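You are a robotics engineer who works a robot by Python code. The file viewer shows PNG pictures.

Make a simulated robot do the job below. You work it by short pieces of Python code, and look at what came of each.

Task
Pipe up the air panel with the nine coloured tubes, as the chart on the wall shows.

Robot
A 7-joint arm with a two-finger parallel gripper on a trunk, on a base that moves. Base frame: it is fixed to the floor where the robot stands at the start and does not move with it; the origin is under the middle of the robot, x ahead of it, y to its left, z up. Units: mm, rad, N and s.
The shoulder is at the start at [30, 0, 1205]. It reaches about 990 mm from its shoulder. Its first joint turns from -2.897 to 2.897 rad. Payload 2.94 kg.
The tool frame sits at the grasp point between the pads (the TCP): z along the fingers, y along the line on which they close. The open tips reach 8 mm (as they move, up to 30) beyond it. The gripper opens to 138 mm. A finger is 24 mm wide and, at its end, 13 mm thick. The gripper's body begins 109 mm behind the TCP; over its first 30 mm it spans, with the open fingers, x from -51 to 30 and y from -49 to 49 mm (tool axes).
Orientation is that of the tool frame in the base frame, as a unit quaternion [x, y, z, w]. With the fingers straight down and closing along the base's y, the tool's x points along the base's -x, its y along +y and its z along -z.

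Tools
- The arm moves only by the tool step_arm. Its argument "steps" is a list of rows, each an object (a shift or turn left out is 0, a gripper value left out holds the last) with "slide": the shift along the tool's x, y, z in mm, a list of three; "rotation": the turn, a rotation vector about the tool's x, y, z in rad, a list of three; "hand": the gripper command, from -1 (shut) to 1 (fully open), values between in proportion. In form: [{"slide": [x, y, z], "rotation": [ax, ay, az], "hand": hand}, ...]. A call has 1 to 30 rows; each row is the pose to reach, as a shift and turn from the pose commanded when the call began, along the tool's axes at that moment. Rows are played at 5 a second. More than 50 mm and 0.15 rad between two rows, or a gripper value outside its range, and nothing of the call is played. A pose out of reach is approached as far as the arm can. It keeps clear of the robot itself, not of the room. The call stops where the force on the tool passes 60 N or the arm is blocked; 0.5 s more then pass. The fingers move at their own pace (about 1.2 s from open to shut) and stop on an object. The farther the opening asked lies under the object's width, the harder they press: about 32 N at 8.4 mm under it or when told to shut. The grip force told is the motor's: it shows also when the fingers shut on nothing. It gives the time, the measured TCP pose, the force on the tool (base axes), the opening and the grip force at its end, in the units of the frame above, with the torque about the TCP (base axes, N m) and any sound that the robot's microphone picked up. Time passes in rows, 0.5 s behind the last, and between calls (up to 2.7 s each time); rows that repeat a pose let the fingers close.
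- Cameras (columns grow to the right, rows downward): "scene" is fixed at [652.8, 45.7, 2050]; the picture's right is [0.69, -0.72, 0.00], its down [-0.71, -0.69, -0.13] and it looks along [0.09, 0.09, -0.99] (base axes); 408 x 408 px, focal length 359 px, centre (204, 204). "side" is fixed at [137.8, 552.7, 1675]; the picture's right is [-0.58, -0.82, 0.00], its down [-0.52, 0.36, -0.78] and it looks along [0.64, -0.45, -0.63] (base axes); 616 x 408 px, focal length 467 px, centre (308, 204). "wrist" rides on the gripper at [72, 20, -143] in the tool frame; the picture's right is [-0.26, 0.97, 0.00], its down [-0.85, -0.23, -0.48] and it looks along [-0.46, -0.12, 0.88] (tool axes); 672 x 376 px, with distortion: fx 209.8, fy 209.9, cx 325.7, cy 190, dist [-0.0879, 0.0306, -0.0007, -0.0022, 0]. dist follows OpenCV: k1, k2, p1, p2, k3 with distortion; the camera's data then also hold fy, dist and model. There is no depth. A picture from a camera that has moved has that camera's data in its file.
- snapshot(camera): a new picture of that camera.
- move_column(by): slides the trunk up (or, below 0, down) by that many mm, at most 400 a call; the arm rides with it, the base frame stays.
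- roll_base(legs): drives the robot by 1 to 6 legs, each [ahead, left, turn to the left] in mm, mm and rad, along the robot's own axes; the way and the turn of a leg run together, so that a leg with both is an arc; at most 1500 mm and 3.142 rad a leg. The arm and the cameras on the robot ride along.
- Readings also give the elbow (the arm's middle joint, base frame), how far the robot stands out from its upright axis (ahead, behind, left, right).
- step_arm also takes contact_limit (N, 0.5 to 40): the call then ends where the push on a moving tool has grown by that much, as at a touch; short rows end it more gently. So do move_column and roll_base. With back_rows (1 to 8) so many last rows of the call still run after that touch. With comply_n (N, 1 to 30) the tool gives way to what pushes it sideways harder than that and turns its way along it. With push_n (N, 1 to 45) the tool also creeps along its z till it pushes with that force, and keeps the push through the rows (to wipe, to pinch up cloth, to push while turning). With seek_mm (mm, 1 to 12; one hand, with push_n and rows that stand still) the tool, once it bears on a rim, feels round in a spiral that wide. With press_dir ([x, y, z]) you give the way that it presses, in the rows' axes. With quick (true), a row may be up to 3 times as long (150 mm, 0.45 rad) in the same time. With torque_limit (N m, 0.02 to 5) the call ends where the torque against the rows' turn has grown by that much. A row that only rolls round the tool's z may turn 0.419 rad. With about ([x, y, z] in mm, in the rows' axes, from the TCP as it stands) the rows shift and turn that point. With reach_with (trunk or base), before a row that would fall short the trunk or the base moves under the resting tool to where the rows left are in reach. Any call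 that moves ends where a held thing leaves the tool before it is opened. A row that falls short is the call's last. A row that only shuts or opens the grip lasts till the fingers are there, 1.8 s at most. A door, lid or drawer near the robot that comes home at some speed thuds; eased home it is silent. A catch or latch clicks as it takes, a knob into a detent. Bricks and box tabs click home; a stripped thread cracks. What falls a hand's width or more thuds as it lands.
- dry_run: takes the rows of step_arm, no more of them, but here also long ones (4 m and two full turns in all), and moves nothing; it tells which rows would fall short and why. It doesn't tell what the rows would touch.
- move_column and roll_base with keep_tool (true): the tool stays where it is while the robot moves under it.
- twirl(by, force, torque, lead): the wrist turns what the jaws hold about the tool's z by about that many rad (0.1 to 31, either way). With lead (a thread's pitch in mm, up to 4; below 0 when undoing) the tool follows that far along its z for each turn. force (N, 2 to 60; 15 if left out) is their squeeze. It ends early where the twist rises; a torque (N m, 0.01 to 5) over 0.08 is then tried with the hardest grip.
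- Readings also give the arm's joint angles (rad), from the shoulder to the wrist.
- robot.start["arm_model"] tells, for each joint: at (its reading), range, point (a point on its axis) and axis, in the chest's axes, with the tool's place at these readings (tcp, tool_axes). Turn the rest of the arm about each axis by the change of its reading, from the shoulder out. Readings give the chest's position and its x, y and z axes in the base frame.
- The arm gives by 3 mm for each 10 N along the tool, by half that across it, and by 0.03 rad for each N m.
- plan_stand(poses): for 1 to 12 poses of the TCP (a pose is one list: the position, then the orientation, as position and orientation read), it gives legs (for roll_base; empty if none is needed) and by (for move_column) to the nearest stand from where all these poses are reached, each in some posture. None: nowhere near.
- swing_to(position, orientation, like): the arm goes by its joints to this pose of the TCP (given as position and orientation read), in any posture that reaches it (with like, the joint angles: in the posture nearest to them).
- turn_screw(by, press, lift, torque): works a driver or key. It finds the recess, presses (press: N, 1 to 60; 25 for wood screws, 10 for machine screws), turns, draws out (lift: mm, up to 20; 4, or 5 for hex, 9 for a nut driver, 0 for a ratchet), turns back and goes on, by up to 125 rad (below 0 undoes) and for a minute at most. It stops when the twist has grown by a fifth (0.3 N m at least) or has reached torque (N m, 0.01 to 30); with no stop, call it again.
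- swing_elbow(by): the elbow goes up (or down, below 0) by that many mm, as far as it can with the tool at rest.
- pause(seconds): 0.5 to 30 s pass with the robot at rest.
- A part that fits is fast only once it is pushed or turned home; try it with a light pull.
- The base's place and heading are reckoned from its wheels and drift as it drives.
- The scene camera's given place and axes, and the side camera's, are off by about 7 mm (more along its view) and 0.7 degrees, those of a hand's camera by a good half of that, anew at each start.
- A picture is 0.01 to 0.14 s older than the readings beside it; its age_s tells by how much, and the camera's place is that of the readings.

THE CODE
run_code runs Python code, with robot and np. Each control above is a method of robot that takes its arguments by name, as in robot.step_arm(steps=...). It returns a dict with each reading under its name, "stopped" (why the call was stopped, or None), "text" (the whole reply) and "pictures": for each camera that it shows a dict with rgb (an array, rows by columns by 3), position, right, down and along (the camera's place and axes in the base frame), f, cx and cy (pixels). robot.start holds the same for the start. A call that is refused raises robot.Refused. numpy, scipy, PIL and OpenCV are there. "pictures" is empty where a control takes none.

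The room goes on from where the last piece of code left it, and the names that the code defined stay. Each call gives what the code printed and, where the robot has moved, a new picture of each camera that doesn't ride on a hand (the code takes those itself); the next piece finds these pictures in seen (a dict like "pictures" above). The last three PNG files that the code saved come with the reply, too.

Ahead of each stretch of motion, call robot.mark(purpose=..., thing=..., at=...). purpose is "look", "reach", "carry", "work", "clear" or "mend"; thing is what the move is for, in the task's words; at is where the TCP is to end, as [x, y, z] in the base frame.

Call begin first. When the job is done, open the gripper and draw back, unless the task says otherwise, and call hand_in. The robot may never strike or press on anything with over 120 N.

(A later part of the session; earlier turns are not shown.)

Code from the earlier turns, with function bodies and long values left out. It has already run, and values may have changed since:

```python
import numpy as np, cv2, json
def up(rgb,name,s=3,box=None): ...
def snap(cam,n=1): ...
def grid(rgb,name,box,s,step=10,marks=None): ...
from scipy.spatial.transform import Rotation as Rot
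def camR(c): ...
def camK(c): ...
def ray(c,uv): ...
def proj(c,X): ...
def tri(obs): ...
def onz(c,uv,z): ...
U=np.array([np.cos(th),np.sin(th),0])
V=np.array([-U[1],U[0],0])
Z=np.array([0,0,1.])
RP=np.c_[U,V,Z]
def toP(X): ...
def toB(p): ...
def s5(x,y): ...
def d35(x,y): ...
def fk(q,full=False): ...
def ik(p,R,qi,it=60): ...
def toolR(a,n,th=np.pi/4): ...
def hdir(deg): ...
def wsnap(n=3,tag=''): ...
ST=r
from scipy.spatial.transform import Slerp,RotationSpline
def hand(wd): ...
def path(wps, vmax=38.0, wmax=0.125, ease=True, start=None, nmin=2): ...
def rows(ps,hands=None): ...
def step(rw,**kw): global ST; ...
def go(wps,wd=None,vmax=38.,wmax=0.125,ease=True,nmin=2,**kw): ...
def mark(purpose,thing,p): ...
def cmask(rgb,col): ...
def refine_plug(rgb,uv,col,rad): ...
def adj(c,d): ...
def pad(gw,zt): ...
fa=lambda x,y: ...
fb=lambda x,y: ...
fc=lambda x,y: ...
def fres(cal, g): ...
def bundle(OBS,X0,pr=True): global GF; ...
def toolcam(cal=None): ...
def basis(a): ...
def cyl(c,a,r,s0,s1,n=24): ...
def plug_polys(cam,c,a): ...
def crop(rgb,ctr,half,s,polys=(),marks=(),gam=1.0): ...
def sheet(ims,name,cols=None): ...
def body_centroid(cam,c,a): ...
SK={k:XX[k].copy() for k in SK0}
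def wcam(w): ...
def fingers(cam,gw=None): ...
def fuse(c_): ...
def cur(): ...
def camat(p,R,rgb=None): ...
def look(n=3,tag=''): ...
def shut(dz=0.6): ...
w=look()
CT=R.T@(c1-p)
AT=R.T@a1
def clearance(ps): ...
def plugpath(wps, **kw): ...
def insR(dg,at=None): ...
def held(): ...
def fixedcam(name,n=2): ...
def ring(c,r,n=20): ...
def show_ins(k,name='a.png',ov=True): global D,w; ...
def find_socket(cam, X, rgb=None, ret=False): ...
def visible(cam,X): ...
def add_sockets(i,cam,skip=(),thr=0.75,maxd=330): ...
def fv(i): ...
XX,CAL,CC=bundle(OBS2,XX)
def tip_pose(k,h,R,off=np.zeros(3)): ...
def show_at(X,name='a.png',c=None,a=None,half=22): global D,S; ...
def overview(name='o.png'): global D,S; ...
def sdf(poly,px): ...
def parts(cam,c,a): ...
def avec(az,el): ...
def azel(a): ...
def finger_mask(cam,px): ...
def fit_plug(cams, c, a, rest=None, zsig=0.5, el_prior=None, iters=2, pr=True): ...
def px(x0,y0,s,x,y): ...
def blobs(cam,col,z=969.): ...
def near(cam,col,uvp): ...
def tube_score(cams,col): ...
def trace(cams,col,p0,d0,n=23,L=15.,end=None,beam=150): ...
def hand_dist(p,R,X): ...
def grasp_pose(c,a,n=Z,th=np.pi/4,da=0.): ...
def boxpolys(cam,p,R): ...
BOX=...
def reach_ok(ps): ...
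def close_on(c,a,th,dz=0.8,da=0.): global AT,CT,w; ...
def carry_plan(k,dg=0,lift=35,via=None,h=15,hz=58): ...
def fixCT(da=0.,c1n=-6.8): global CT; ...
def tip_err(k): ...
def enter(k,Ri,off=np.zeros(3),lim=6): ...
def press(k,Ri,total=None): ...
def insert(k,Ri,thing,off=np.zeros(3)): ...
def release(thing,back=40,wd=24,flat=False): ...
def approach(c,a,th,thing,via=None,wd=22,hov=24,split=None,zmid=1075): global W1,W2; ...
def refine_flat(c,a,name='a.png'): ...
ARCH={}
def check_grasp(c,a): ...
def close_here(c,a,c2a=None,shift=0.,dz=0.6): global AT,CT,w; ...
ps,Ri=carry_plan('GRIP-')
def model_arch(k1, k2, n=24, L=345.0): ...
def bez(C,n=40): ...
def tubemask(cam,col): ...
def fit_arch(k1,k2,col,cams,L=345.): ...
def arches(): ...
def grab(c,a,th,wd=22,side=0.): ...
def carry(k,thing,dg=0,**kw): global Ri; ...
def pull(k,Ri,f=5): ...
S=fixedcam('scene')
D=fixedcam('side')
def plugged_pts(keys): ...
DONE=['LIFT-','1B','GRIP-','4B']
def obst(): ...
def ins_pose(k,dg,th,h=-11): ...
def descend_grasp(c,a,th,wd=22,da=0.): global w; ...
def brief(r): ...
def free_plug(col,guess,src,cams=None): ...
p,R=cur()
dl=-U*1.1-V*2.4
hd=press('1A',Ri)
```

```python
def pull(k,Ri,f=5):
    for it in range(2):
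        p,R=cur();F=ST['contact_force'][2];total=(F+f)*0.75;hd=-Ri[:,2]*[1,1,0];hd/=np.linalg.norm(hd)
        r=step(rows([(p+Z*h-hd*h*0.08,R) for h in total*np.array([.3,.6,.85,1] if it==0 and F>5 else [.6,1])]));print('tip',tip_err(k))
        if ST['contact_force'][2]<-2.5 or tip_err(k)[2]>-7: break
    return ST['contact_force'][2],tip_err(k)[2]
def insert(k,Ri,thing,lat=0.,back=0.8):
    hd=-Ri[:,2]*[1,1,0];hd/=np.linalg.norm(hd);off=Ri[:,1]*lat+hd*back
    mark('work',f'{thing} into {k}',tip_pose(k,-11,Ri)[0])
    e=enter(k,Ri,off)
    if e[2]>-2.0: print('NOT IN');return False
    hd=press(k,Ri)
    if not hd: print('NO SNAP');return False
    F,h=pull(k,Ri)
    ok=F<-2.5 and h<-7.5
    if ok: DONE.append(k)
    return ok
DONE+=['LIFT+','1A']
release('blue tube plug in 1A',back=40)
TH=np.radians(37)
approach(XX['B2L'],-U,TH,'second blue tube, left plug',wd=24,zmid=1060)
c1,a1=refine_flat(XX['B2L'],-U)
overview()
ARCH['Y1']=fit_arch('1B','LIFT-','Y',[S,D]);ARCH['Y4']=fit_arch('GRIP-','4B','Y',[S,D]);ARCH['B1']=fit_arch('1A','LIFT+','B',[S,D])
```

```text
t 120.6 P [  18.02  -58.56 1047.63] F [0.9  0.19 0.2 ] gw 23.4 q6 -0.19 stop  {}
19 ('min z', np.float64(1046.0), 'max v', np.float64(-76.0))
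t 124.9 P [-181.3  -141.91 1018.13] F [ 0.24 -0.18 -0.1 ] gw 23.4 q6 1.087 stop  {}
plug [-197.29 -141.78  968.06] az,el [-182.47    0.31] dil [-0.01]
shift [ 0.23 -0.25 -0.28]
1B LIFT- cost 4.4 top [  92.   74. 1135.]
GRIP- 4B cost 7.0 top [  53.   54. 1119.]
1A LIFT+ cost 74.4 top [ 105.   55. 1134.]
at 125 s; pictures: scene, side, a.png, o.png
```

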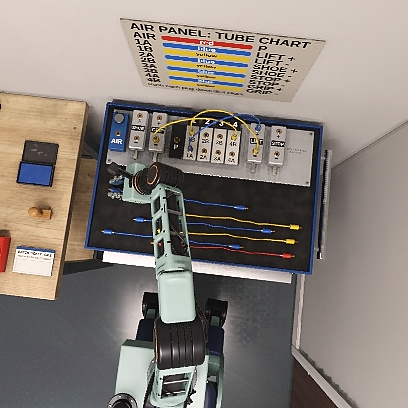

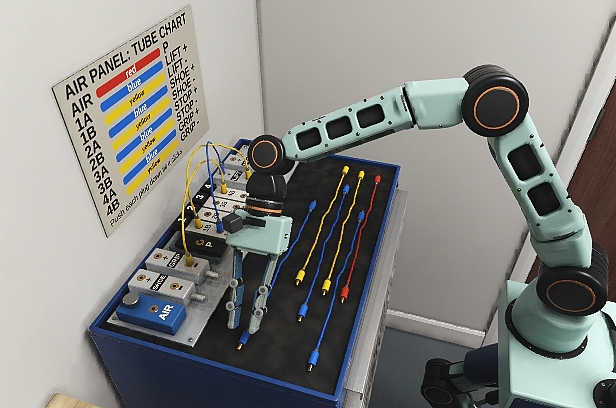

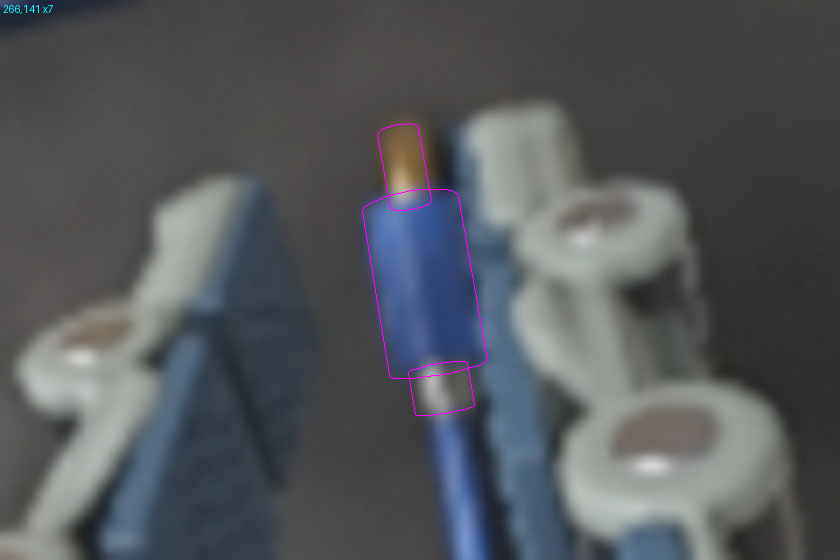

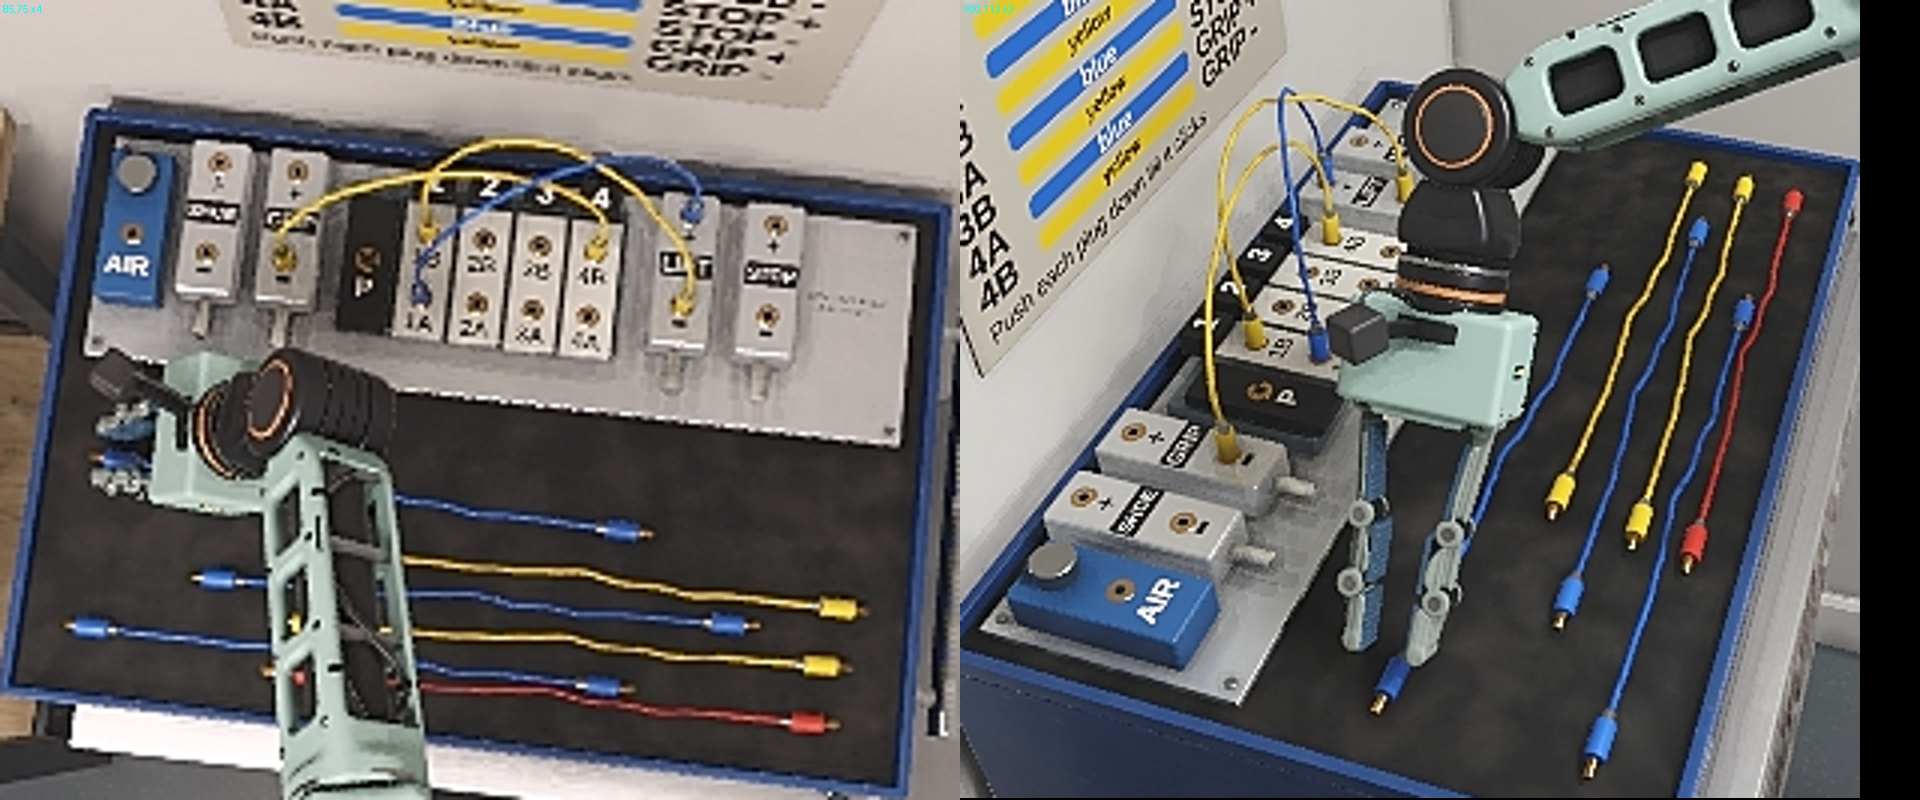

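```python
a1=avec(np.radians(-181),0)
grab(c1,a1,TH,wd=24)
carry('GRIP+','blue tube plug',dg=-36,via=[(toB([-185,-60,1045]),0.62),(SK['GRIP+']+hdir(-36)*70+Z*54,0.93)],hz=50)
```

```text
t 127.7 P [-180.16 -142.89  991.42] F [ 0.29  1.04 -0.7 ] gw 23.4 q6 1.023 stop  {'a touch in row 9; it went on from row 11': ''}
grasp error [-0.41 -0.8  -1.03]
plug [-198.88 -142.79  968.22] az,el [178.25   2.54] dil [-0.35]
corner z 961.0 lateral -0.1 C2.a 8.3 yaw 1.0
t 128.7 P [-179.28 -142.2   992.72] F [-0.84 -0.11  0.8 ] gw 12.7 q6 1.025 stop  {}
CT [ 1.42  0.   30.62] C2.a 7.4665309797988
CT [ 0.73  0.   30.1 ] C2.a 8.327335768638587
17 ('min z', np.float64(1054.0), 'max v', np.float64(42.0))
arch clearance [119. 132. 143. 147. 148. 143. 138. 132. 127. 120. 106.  86.  63.  38.  15.  14.  13.]
t 132.6 P [ -99.31   70.58 1054.06] F [ 1.   -0.51  0.1 ] gw 12.7 q6 0.976 stop  {}
tip-socket [ 0.39  1.65 16.21] axis [ 0. -0. -1.]
at 133 s; pictures: scene, side, g.png, a.png
```

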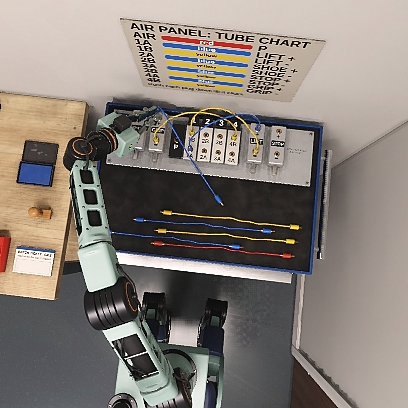

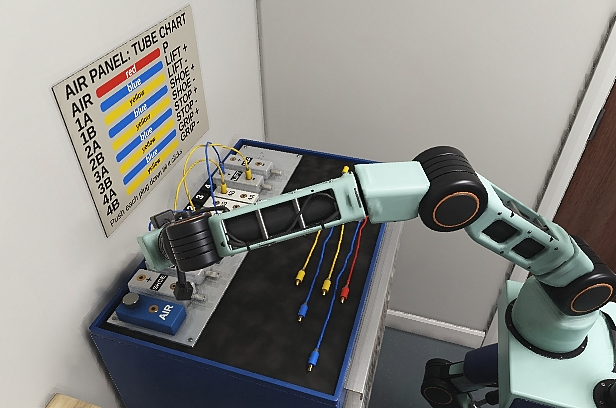

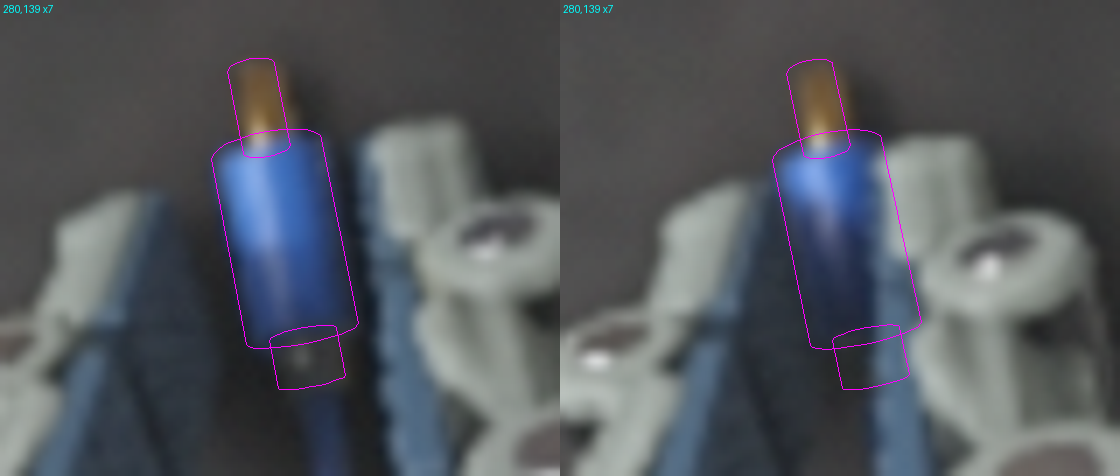

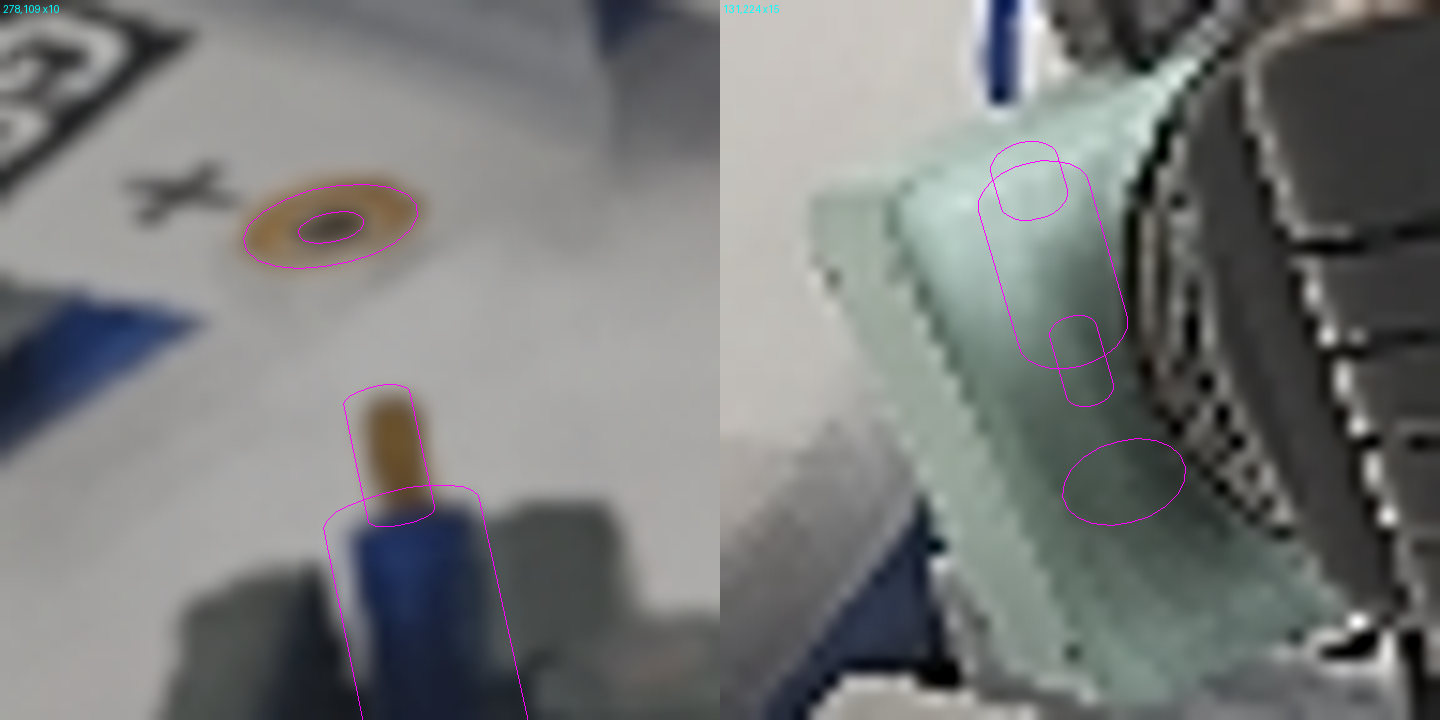

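```python
ok=insert('GRIP+',Ri,'blue tube plug',lat=-0.6,back=1.0);print(ok)
if not ok: show_ins('GRIP+',ov=False)
overview()
```

```text
t 135.4 P [-101.33   65.33 1032.54] F [-1.2   0.41  1.5 ] gw 12.7 q6 0.937 stop stopped in row 10: the force on the tool changed by as much  {}
tip [-1.7  -3.2  -5.15]
t 137.3 P [-102.06   65.2  1025.63] F [-0.71  2.69 19.3 ] gw 12.7 q6 0.913 stop  {'heard': 'snap'}
tip [ -1.93  -2.35 -11.42] heard snap
t 138.3 P [-101.79   65.67 1026.28] F [-0.03  0.78 -2.3 ] gw 12.7 q6 0.937 stop  {}
tip [ -2.05  -3.14 -11.5 ]
t 139.0 P [-101.46   66.01 1026.39] F [-0.98 -1.77 -8.2 ] gw 12.7 q6 0.942 stop  {}
tip [ -1.94  -3.17 -11.64]
True
at 139 s; pictures: scene, side, o.png
```

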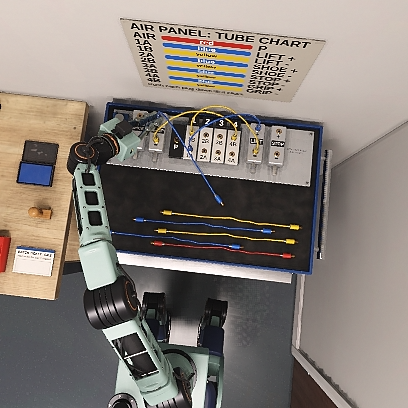

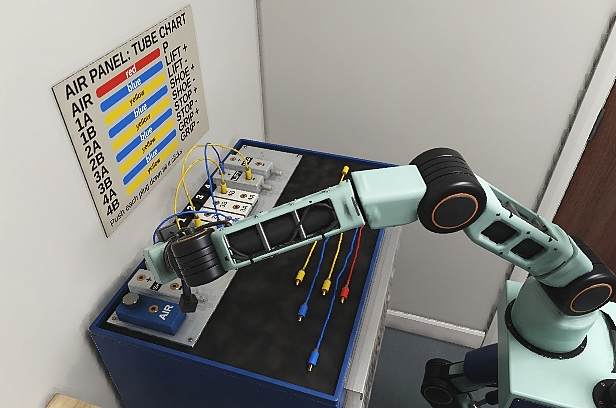

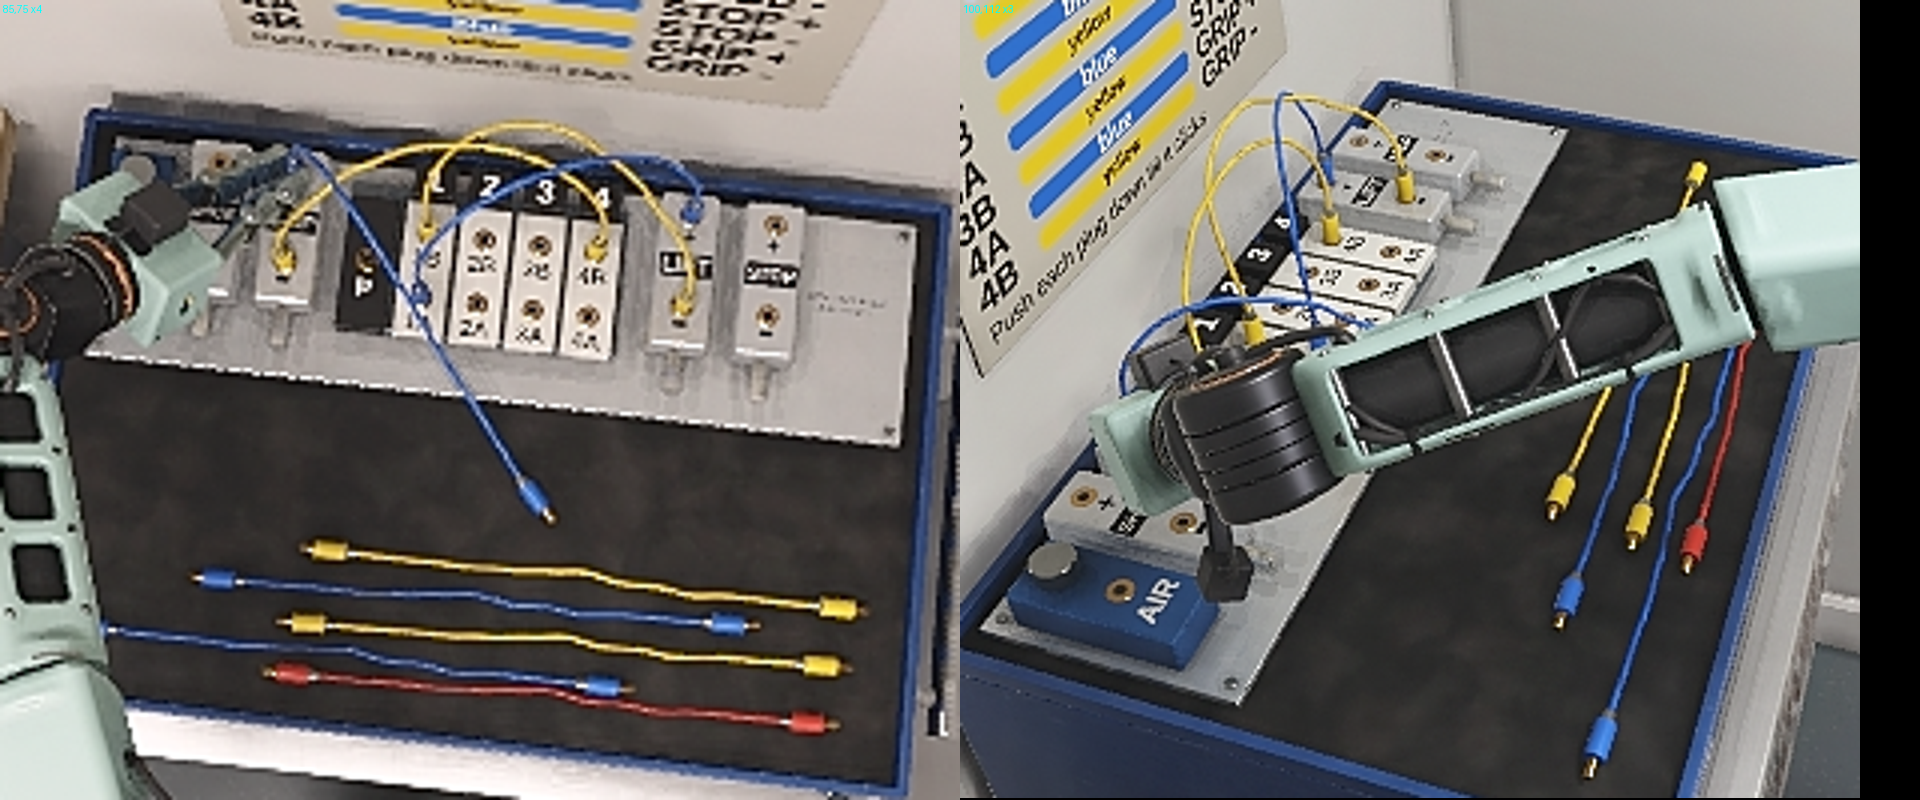

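```python
def close_here(c,a,c2a=None,shift=0.,dz=None):
    global CT,AT,w
    p,R=cur();cz=(p+R@np.array([-12,0,29.]))[2];dz=(0.4 if ST['contact_force'][2]>1.2 else 0.) if dz is None else dz
    q=p+Z*dz+a*shift
    step(rows([(q,R)]*2,[hand(14),-1.0]))
    p,R=cur();cz=(p+R@np.array([-12,0,29.]))[2]*.7+(cz+dz)*.3;print('corner z at closing',round(cz,1))
    AT=R.T@a;AT[1]=0;AT/=np.linalg.norm(AT);CT=R.T@(c-p);CT[1]=0;n_=-6.8+0.85*(cz-959.7);fixCT(0,n_)
    if c2a is not None: fixCT((np.array([12,0,29.])-CT)@AT-c2a,n_)
    w=look(2);c,a=held()
    return crop(w['rgb'],proj(w,c),(40,34),7,plug_polys(w,c,a),gam=.7)
def tubemask(cam,col):
    f=cam['rgb'].astype(float);R_,G_,B_=f[...,0],f[...,1],f[...,2]
    if col=='Y': return (G_-B_>38)&(G_>0.74*R_)
    if col=='B': return (B_-R_>30)&(B_>1.3*R_)
    return (R_-G_>55)&(G_<0.5*R_)
c1,a1=free_plug('B',[115,-135],'GRIP+',[S]);a1=avec(azel(a1)[0],0)
ARCH['B1']=fit_arch('1A','LIFT+','B',[S,D]);ARCH['Y1']=fit_arch('1B','LIFT-','Y',[S,D]);ARCH['Y4']=fit_arch('GRIP-','4B','Y',[S,D])
p,R=cur()
for t_ in(36,32,28):
    pg,Rg=grasp_pose(c1,a1,th=np.radians(t_));print(t_,hand_dist(pg,Rg,obst()).round())
    sl=Slerp([0,1],Rot.from_matrix([R,Rg]))
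    via=[(toB([-125,-40,1078]),.15),(toB([0,-140,1075]),.55)]
    ps,s=path([(p-R[:,2]*55,R)]+[(v,sl(f).as_matrix()) for v,f in via]+[(pg+Z*24,Rg)]);print(np.array([hand_dist(*x,obst()).min() for x in ps]).round(),reach_ok(ps+[(pg,Rg)]))
```

```text
plug [ 117.81 -137.4   968.13] az,el [-46.66  -0.66] dil [0.06]
1A LIFT+ cost 14.1 top [  97.   53. 1136.]
1B LIFT- cost 4.8 top [ 100.   87. 1130.]
GRIP- 4B cost 35.0 top [  92.   74. 1108.]
36 [ 25.  21. 122.  84.  77.  12. 115. 111.]
[ 12.  13.  31.  54.  70.  83.  97. 112. 120. 124. 125. 125. 123. 105.  87.  70.  55.  33.  24.] True
32 [ 35.  30. 135.  91.  84.  24. 118. 114.]
[ 12.  13.  30.  53.  70.  83.  97. 112. 120. 124. 125. 125. 126. 111.  94.  77.  62.  44.  35.] True
28 [ 47.  40. 147.  98.  92.  36. 121. 118.]
[ 12.  13.  32.  57.  73.  87. 103. 118. 122. 125. 124. 125. 121. 104.  87.  71.  56.  47.] True
at 139 s; pictures: scene, side
```

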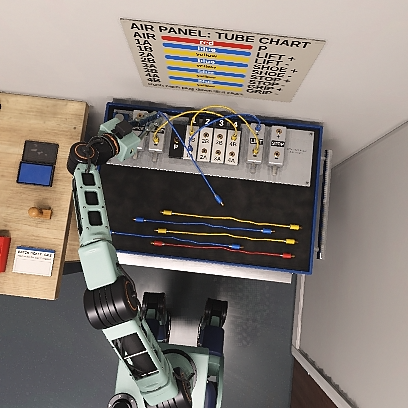

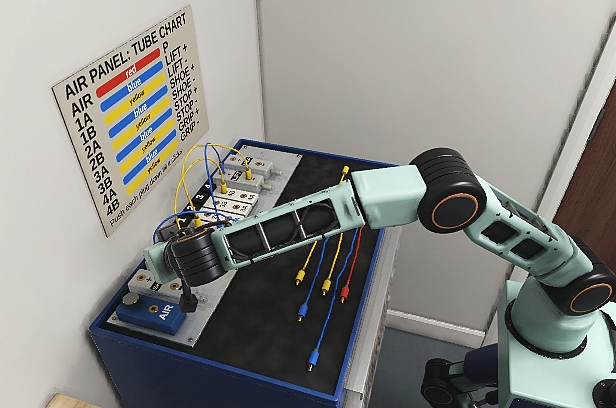

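```python
BOX+=[((-12,12),(7,24),(10,29)),((-12,12),(-24,-7),(10,29))]
TH=np.radians(33)
via=[(toB([-140,-45,1080]),.15),(toB([0,-140,1075]),.55)]
release('blue tube plug in GRIP +',back=65,wd=22)
approach(c1,a1,TH,'second blue tube, free plug',via=via,wd=24)
c1,a1=refine_flat(c1,a1)
```

```text
t 140.3 P [-133.27   24.64 1065.95] F [ 1.94 -0.1  -0.3 ] gw 21.5 q6 1.016 stop  {}
17 ('min z', np.float64(1076.0), 'max v', np.float64(59.0))
t 144.1 P [ 108.09 -127.3  1017.44] F [ 0.04 -0.28  0.8 ] gw 23.4 q6 1.92 stop  {}
plug [ 117.16 -137.95  968.  ] az,el [-46.87   0.03] dil [0.1]
shift [-0.66 -0.55 -0.14]
at 144 s; pictures: scene, side, a.png
```

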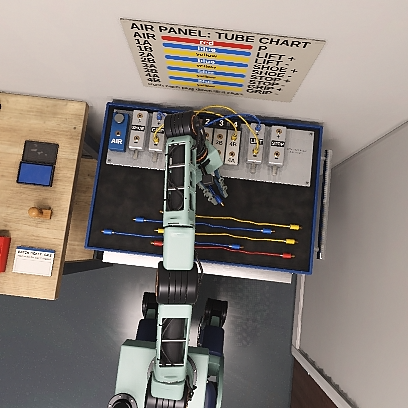

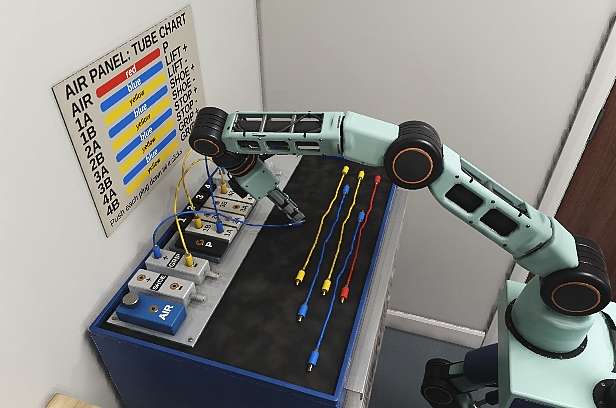

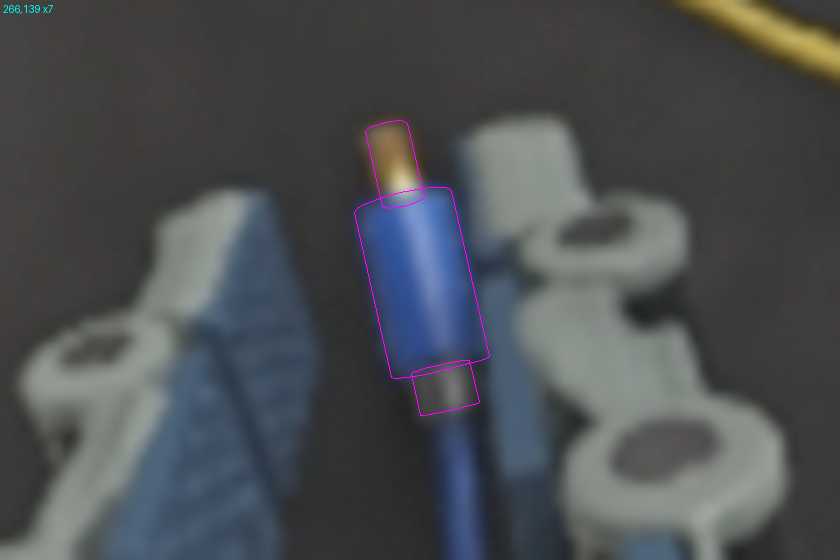

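```python
grab(c1,a1,TH,wd=24)
carry('4A','blue tube plug',via=[(toB([135,-85,1048]),0.65)],hz=50,h=13)
```

```text
t 146.8 P [ 105.19 -125.3   991.21] F [-0.32 -0.26 -0.2 ] gw 23.4 q6 1.861 stop  {'a touch in row 9; it went on from row 11': ''}
grasp error [-0.78  0.71 -1.65]
plug [ 117.22 -137.21  967.08] az,el [-47.9    0.43] dil [-0.13]
corner z 960.3 lateral -0.7 C2.a 8.9 yaw 0.9
t 147.8 P [ 105.02 -125.65  991.4 ] F [ 0.04 -0.28 -0.4 ] gw 12.6 q6 1.854 stop  {'mean force': [0.32, 0.19, -0.04]}
corner z at closing 960.5
CT [ 0.57  0.   29.87] C2.a 9.100811312124073
CT [ 0.75  0.   29.98] C2.a 8.895412069802573
16 ('min z', np.float64(1039.0), 'max v', np.float64(48.0))
arch clearance [ 37.  65.  82.  98. 114. 128. 127. 119. 112. 104.  94.  82.  69.  56.  46.  45.]
t 151.5 P [ 147.85  -26.42 1051.54] F [-0.7   0.41 -0.1 ] gw 12.6 q6 -0.066 stop  {}
tip-socket [ 4.28 -0.76 15.22] axis [ 0. -0. -1.]
at 151 s; pictures: scene, side, g.png, a.png
```

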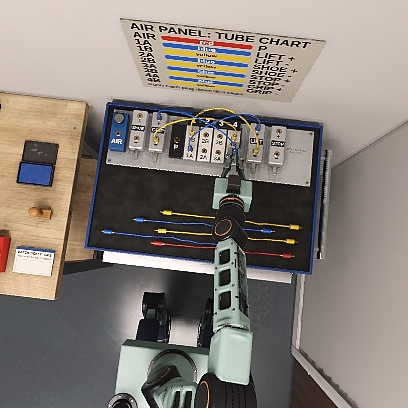

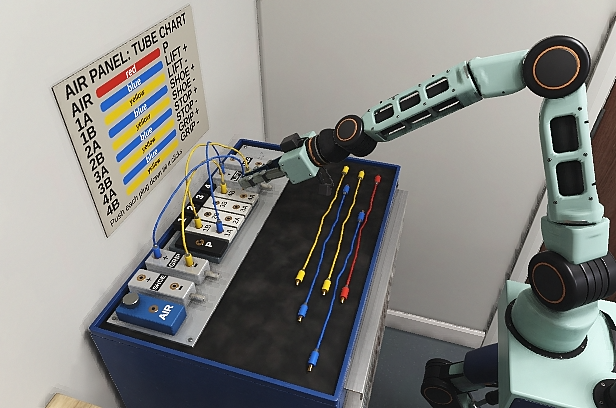

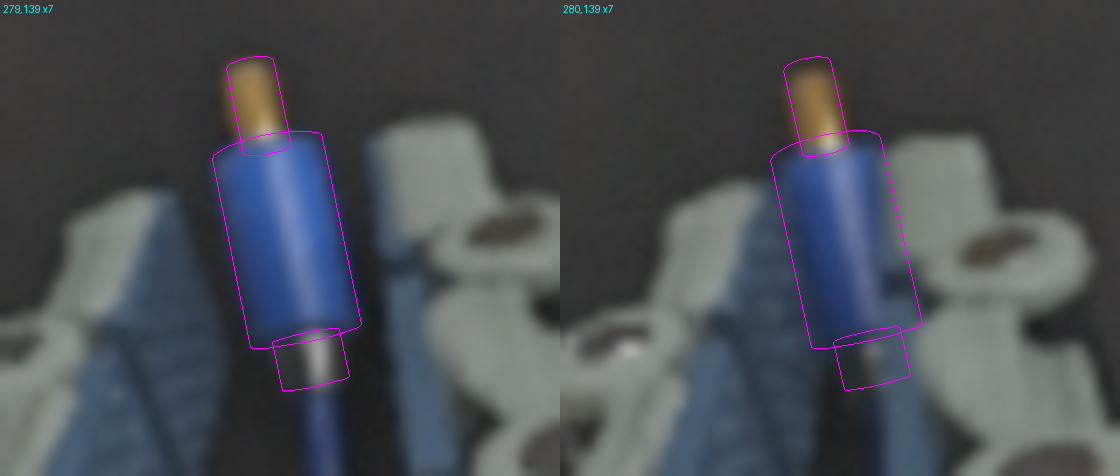

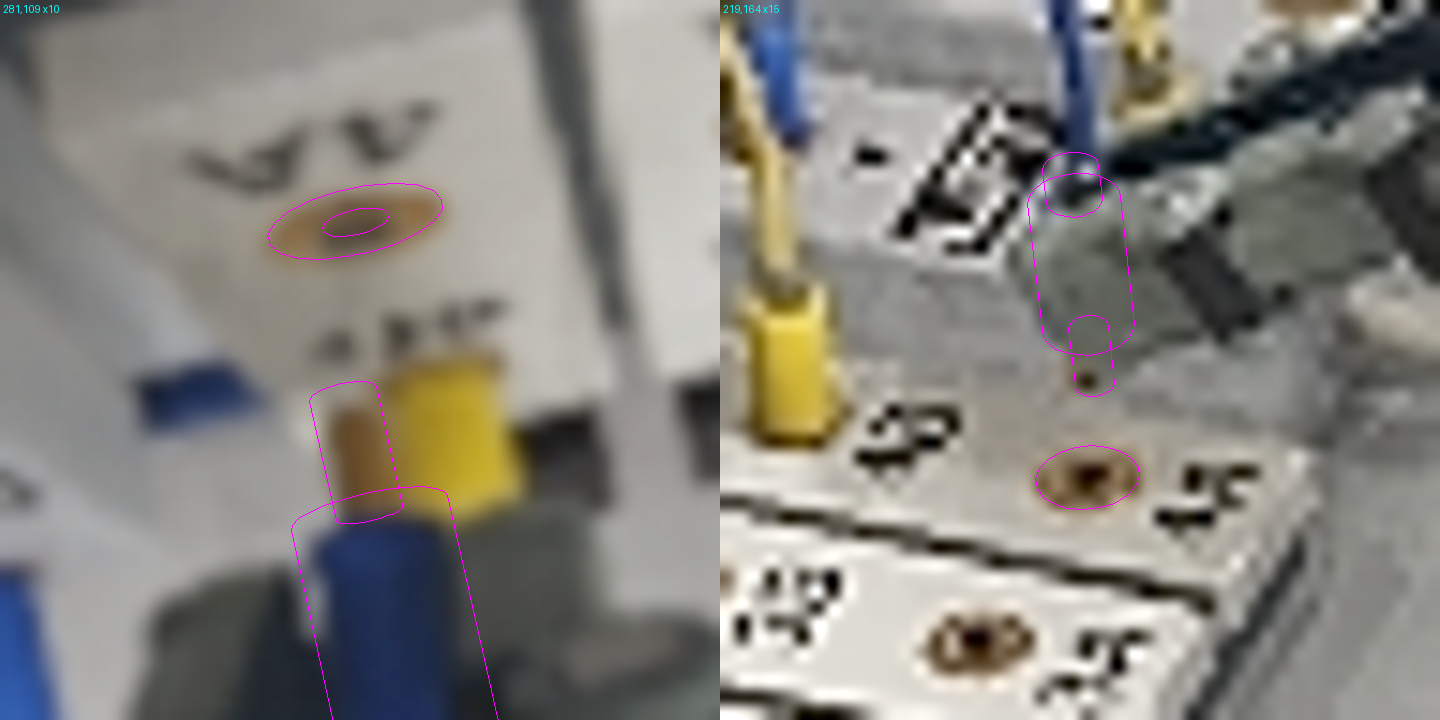

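```python
def insert(k,Ri,thing,lat=0.,back=0.3):
    hd=-Ri[:,2]*[1,1,0];hd/=np.linalg.norm(hd);off=Ri[:,1]*lat+hd*back
    mark('work',f'{thing} into {k}',tip_pose(k,-11,Ri)[0])
    e=tip_err(k);el=RP@(e*[1,1,0])-off
    if np.linalg.norm(el)>2.4:
        step(rows([tip_pose(k,(e[2]+6)/2,Ri,off+el*.5),tip_pose(k,6,Ri,off+el*.25)]));print('tip',tip_err(k))
    e=enter(k,Ri,off)
    if e[2]>-2.0: print('NOT IN');return False
    hd=press(k,Ri)
    if not hd: print('NO SNAP');return False
    F,h=pull(k,Ri,5.5)
    ok=F<-2.5 and h<-7.5
    if ok: DONE.append(k)
    return ok
ok=insert('4A',Ri,'blue tube plug',lat=-0.4,back=0.5);print(ok)
if not ok: show_ins('4A',ov=False)
overview()
```

```text
t 152.2 P [ 143.43  -26.73 1041.46] F [0.16 0.38 0.2 ] gw 12.6 q6 -0.094 stop  {}
tip [-0.65 -1.11  5.12]
t 154.0 P [ 142.43  -27.22 1034.31] F [ 0.05 -1.42  2.2 ] gw 12.6 q6 -0.136 stop stopped in row 7: the force on the tool changed by as much a {}
tip [-1.27 -1.22 -1.79]
NOT IN
False
tip-socket [-1.27 -1.22 -1.79] axis [ 0.    0.01 -1.  ]
at 154 s; pictures: scene, side, a.png, o.png
```

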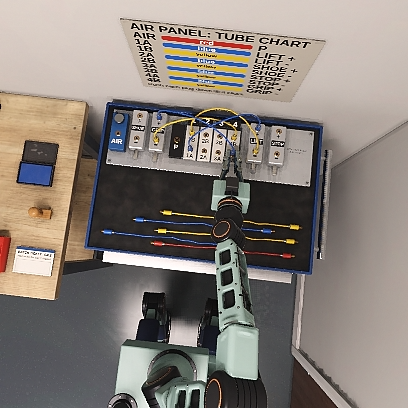

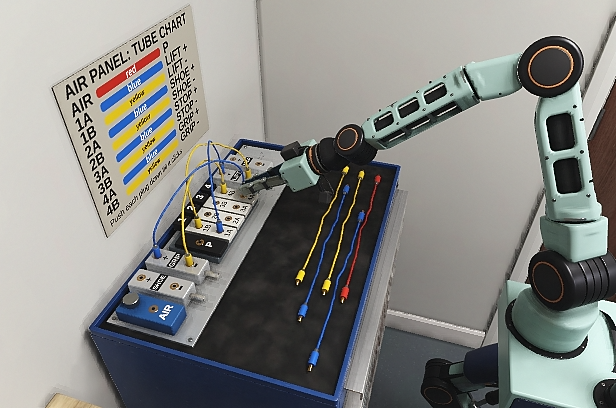

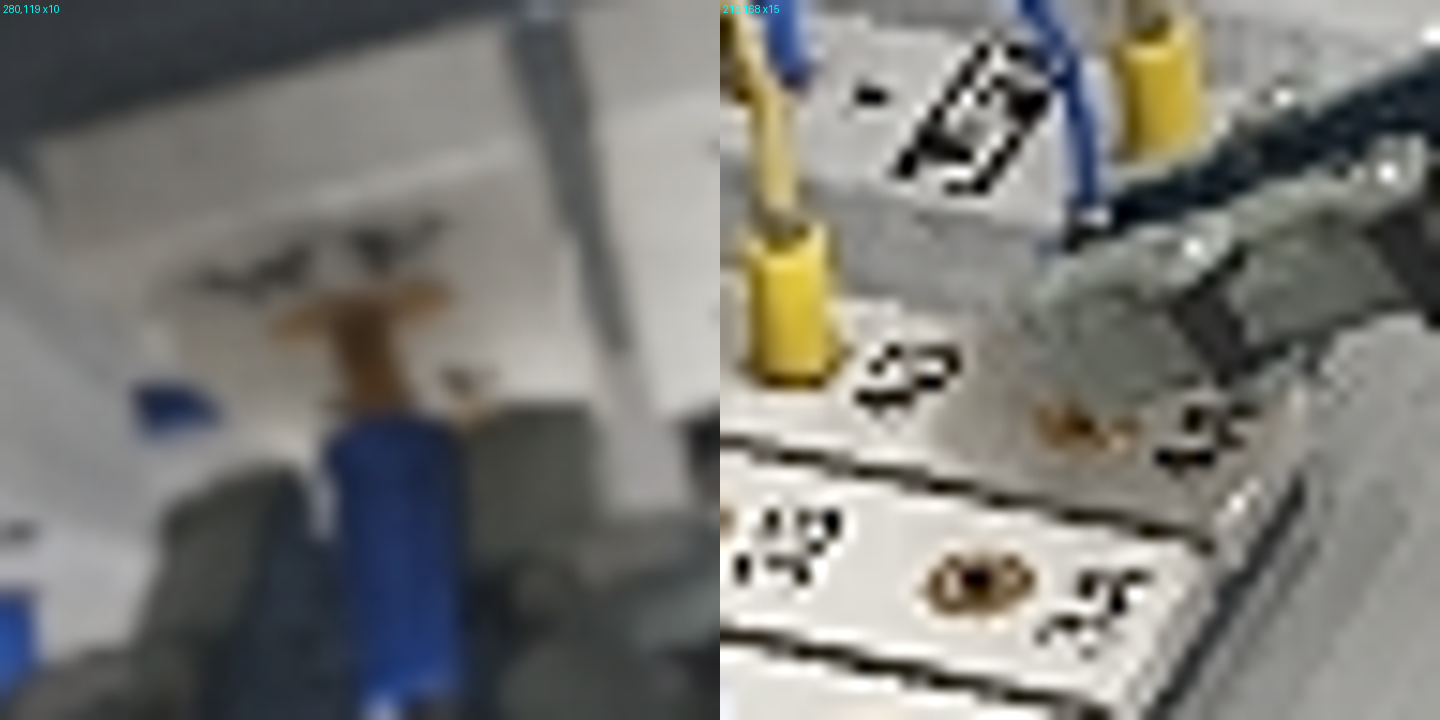

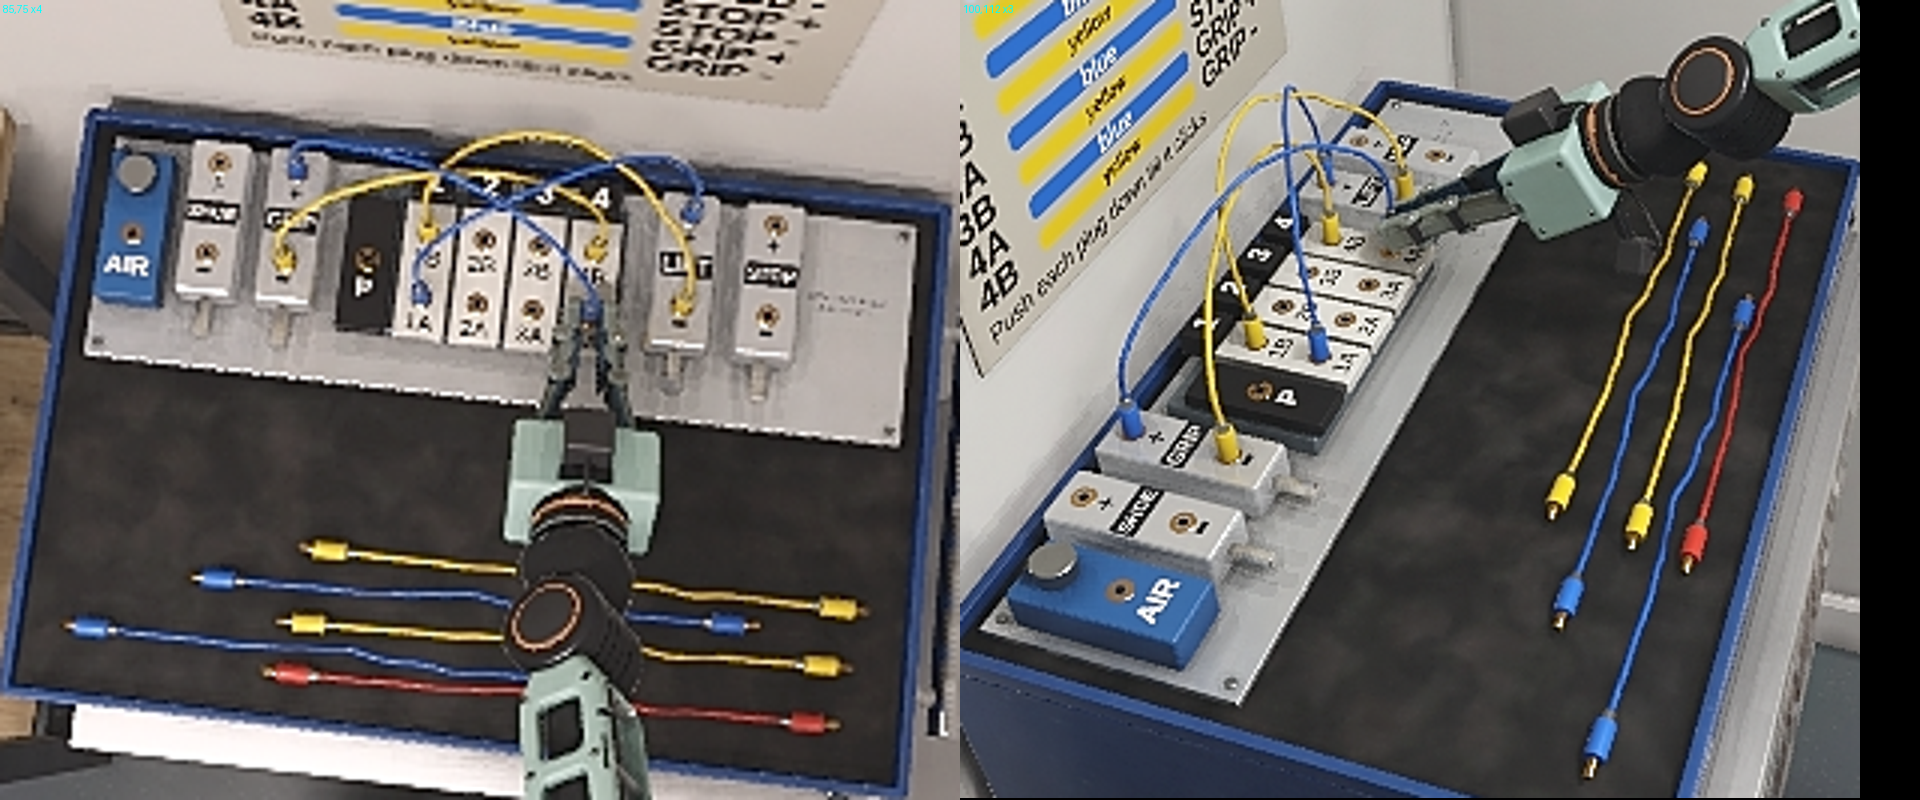

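```python
def nudge_in(k,dl,lim=7):
    p,R=cur();step(rows([(p+dl*.6,R),(p+dl-Z*1.5,R),(p+dl-Z*3.5,R),(p+dl-Z*5.5,R),(p+dl-Z*7.5,R)]),contact_limit=lim);e=tip_err(k);print('tip',e);return e
def finish(k):
    hd=press(k,Ri)
    if not hd: print('NO SNAP');return False
    F,h=pull(k,Ri,5.5);ok=F<-2.5 and h<-7.5
    if ok: DONE.append(k)
    return ok
e=nudge_in('4A',-V*1.1+U*0.2)
if e[2]<-3.5: print(finish('4A'))
show_ins('4A',ov=False)
```

```text
t 155.4 P [ 141.75  -26.81 1030.49] F [ 0.93 -1.59  4.1 ] gw 12.6 q6 -0.162 stop  {}
tip [-1.7  -0.62 -5.49]
t 157.3 P [ 143.01  -26.48 1023.05] F [ 0.27  2.82 22.6 ] gw 12.6 q6 -0.23 stop  {'heard': 'snap'}
tip [ -0.38   0.77 -12.24] heard snap
t 158.3 P [ 142.81  -25.42 1022.92] F [ 1.95  3.54 -9.6 ] gw 12.6 q6 -0.143 stop  {}
tip [ -1.01   0.1  -13.48]
True
tip-socket [ -1.01   0.1  -13.48] axis [-0.   -0.01 -1.  ]
at 158 s; pictures: scene, side, a.png
```

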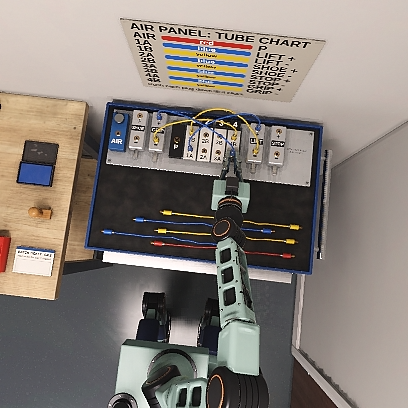

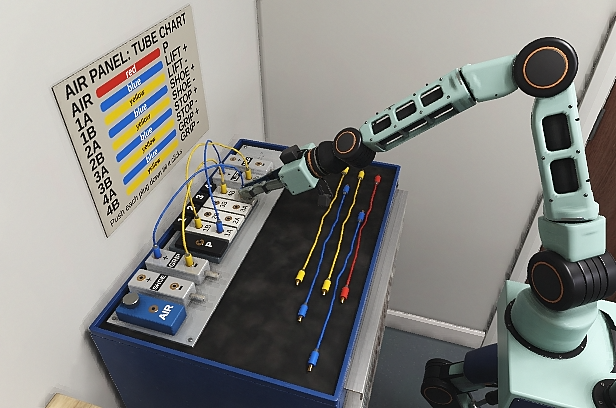

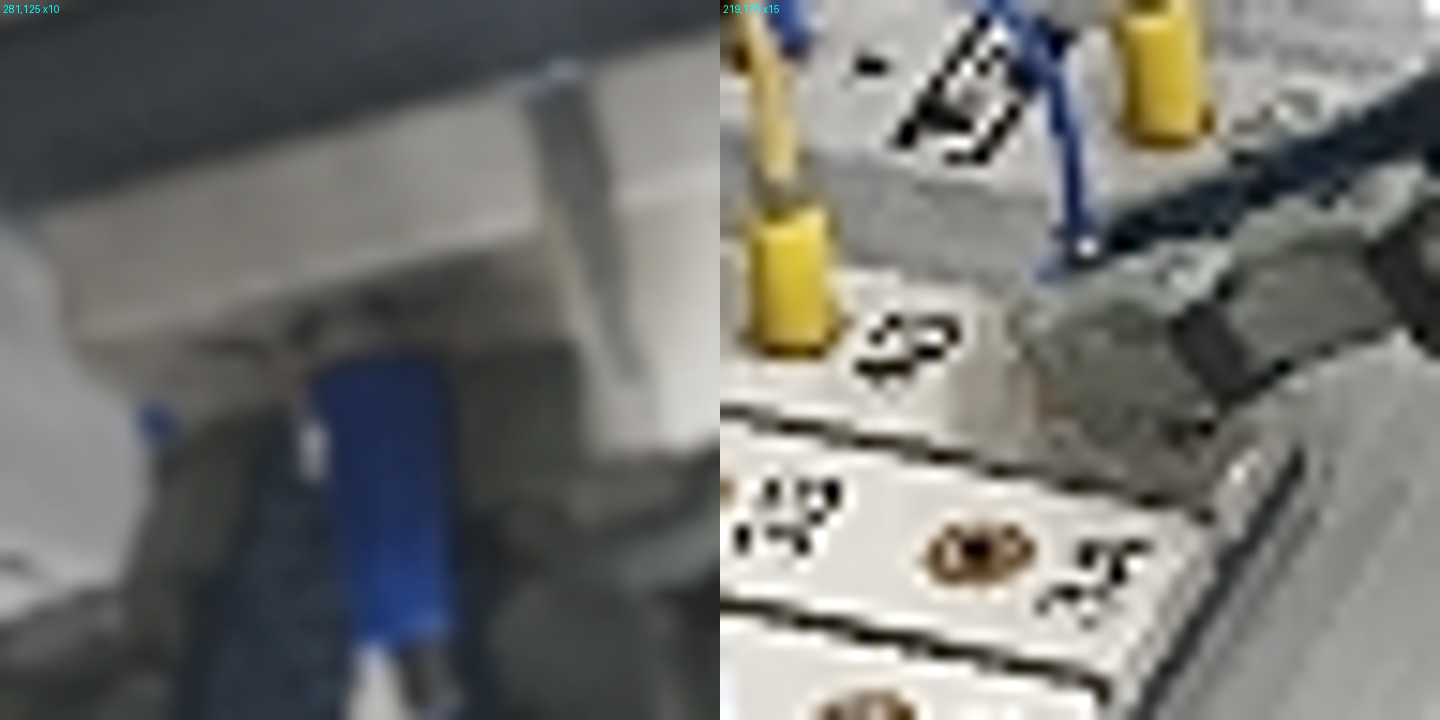

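```python
release('blue tube plug in 4A',back=40)
TH=np.radians(42)
approach(XX['Y3R'],U,TH,'third yellow tube, right plug',via=[(toB([225,-140,1055]),.5)],wd=24)
c1,a1=refine_flat(XX['Y3R'],U)
S=fixedcam('scene');D=fixedcam('side')
ARCH['B4']=fit_arch('GRIP+','4A','B',[S,D]);ARCH['B1']=fit_arch('1A','LIFT+','B',[S,D]);ARCH['Y1']=fit_arch('1B','LIFT-','Y',[S,D]);ARCH['Y4']=fit_arch('GRIP-','4B','Y',[S,D])
```

```text
t 159.6 P [ 144.37  -60.74 1046.13] F [ 0.72 -0.05  0.  ] gw 23.5 q6 -0.122 stop  {}
19 ('min z', np.float64(1042.0), 'max v', np.float64(-125.0))
t 163.8 P [ 330.72 -196.54 1016.32] F [0.88 0.33 0.3 ] gw 23.5 q6 1.103 stop  {}
plug [ 351.15 -198.2   968.23] az,el [-0.25  1.1 ] dil [0.41]
shift [-0.25 -0.74 -0.09]
GRIP+ 4A cost 4.6 top [  46.   39. 1124.]
1A LIFT+ cost 17.3 top [  51.   32. 1108.]
1B LIFT- cost 5.1 top [  99.   80. 1134.]
GRIP- 4B cost 11.6 top [  49.   50. 1121.]
at 164 s; pictures: scene, side, a.png
```

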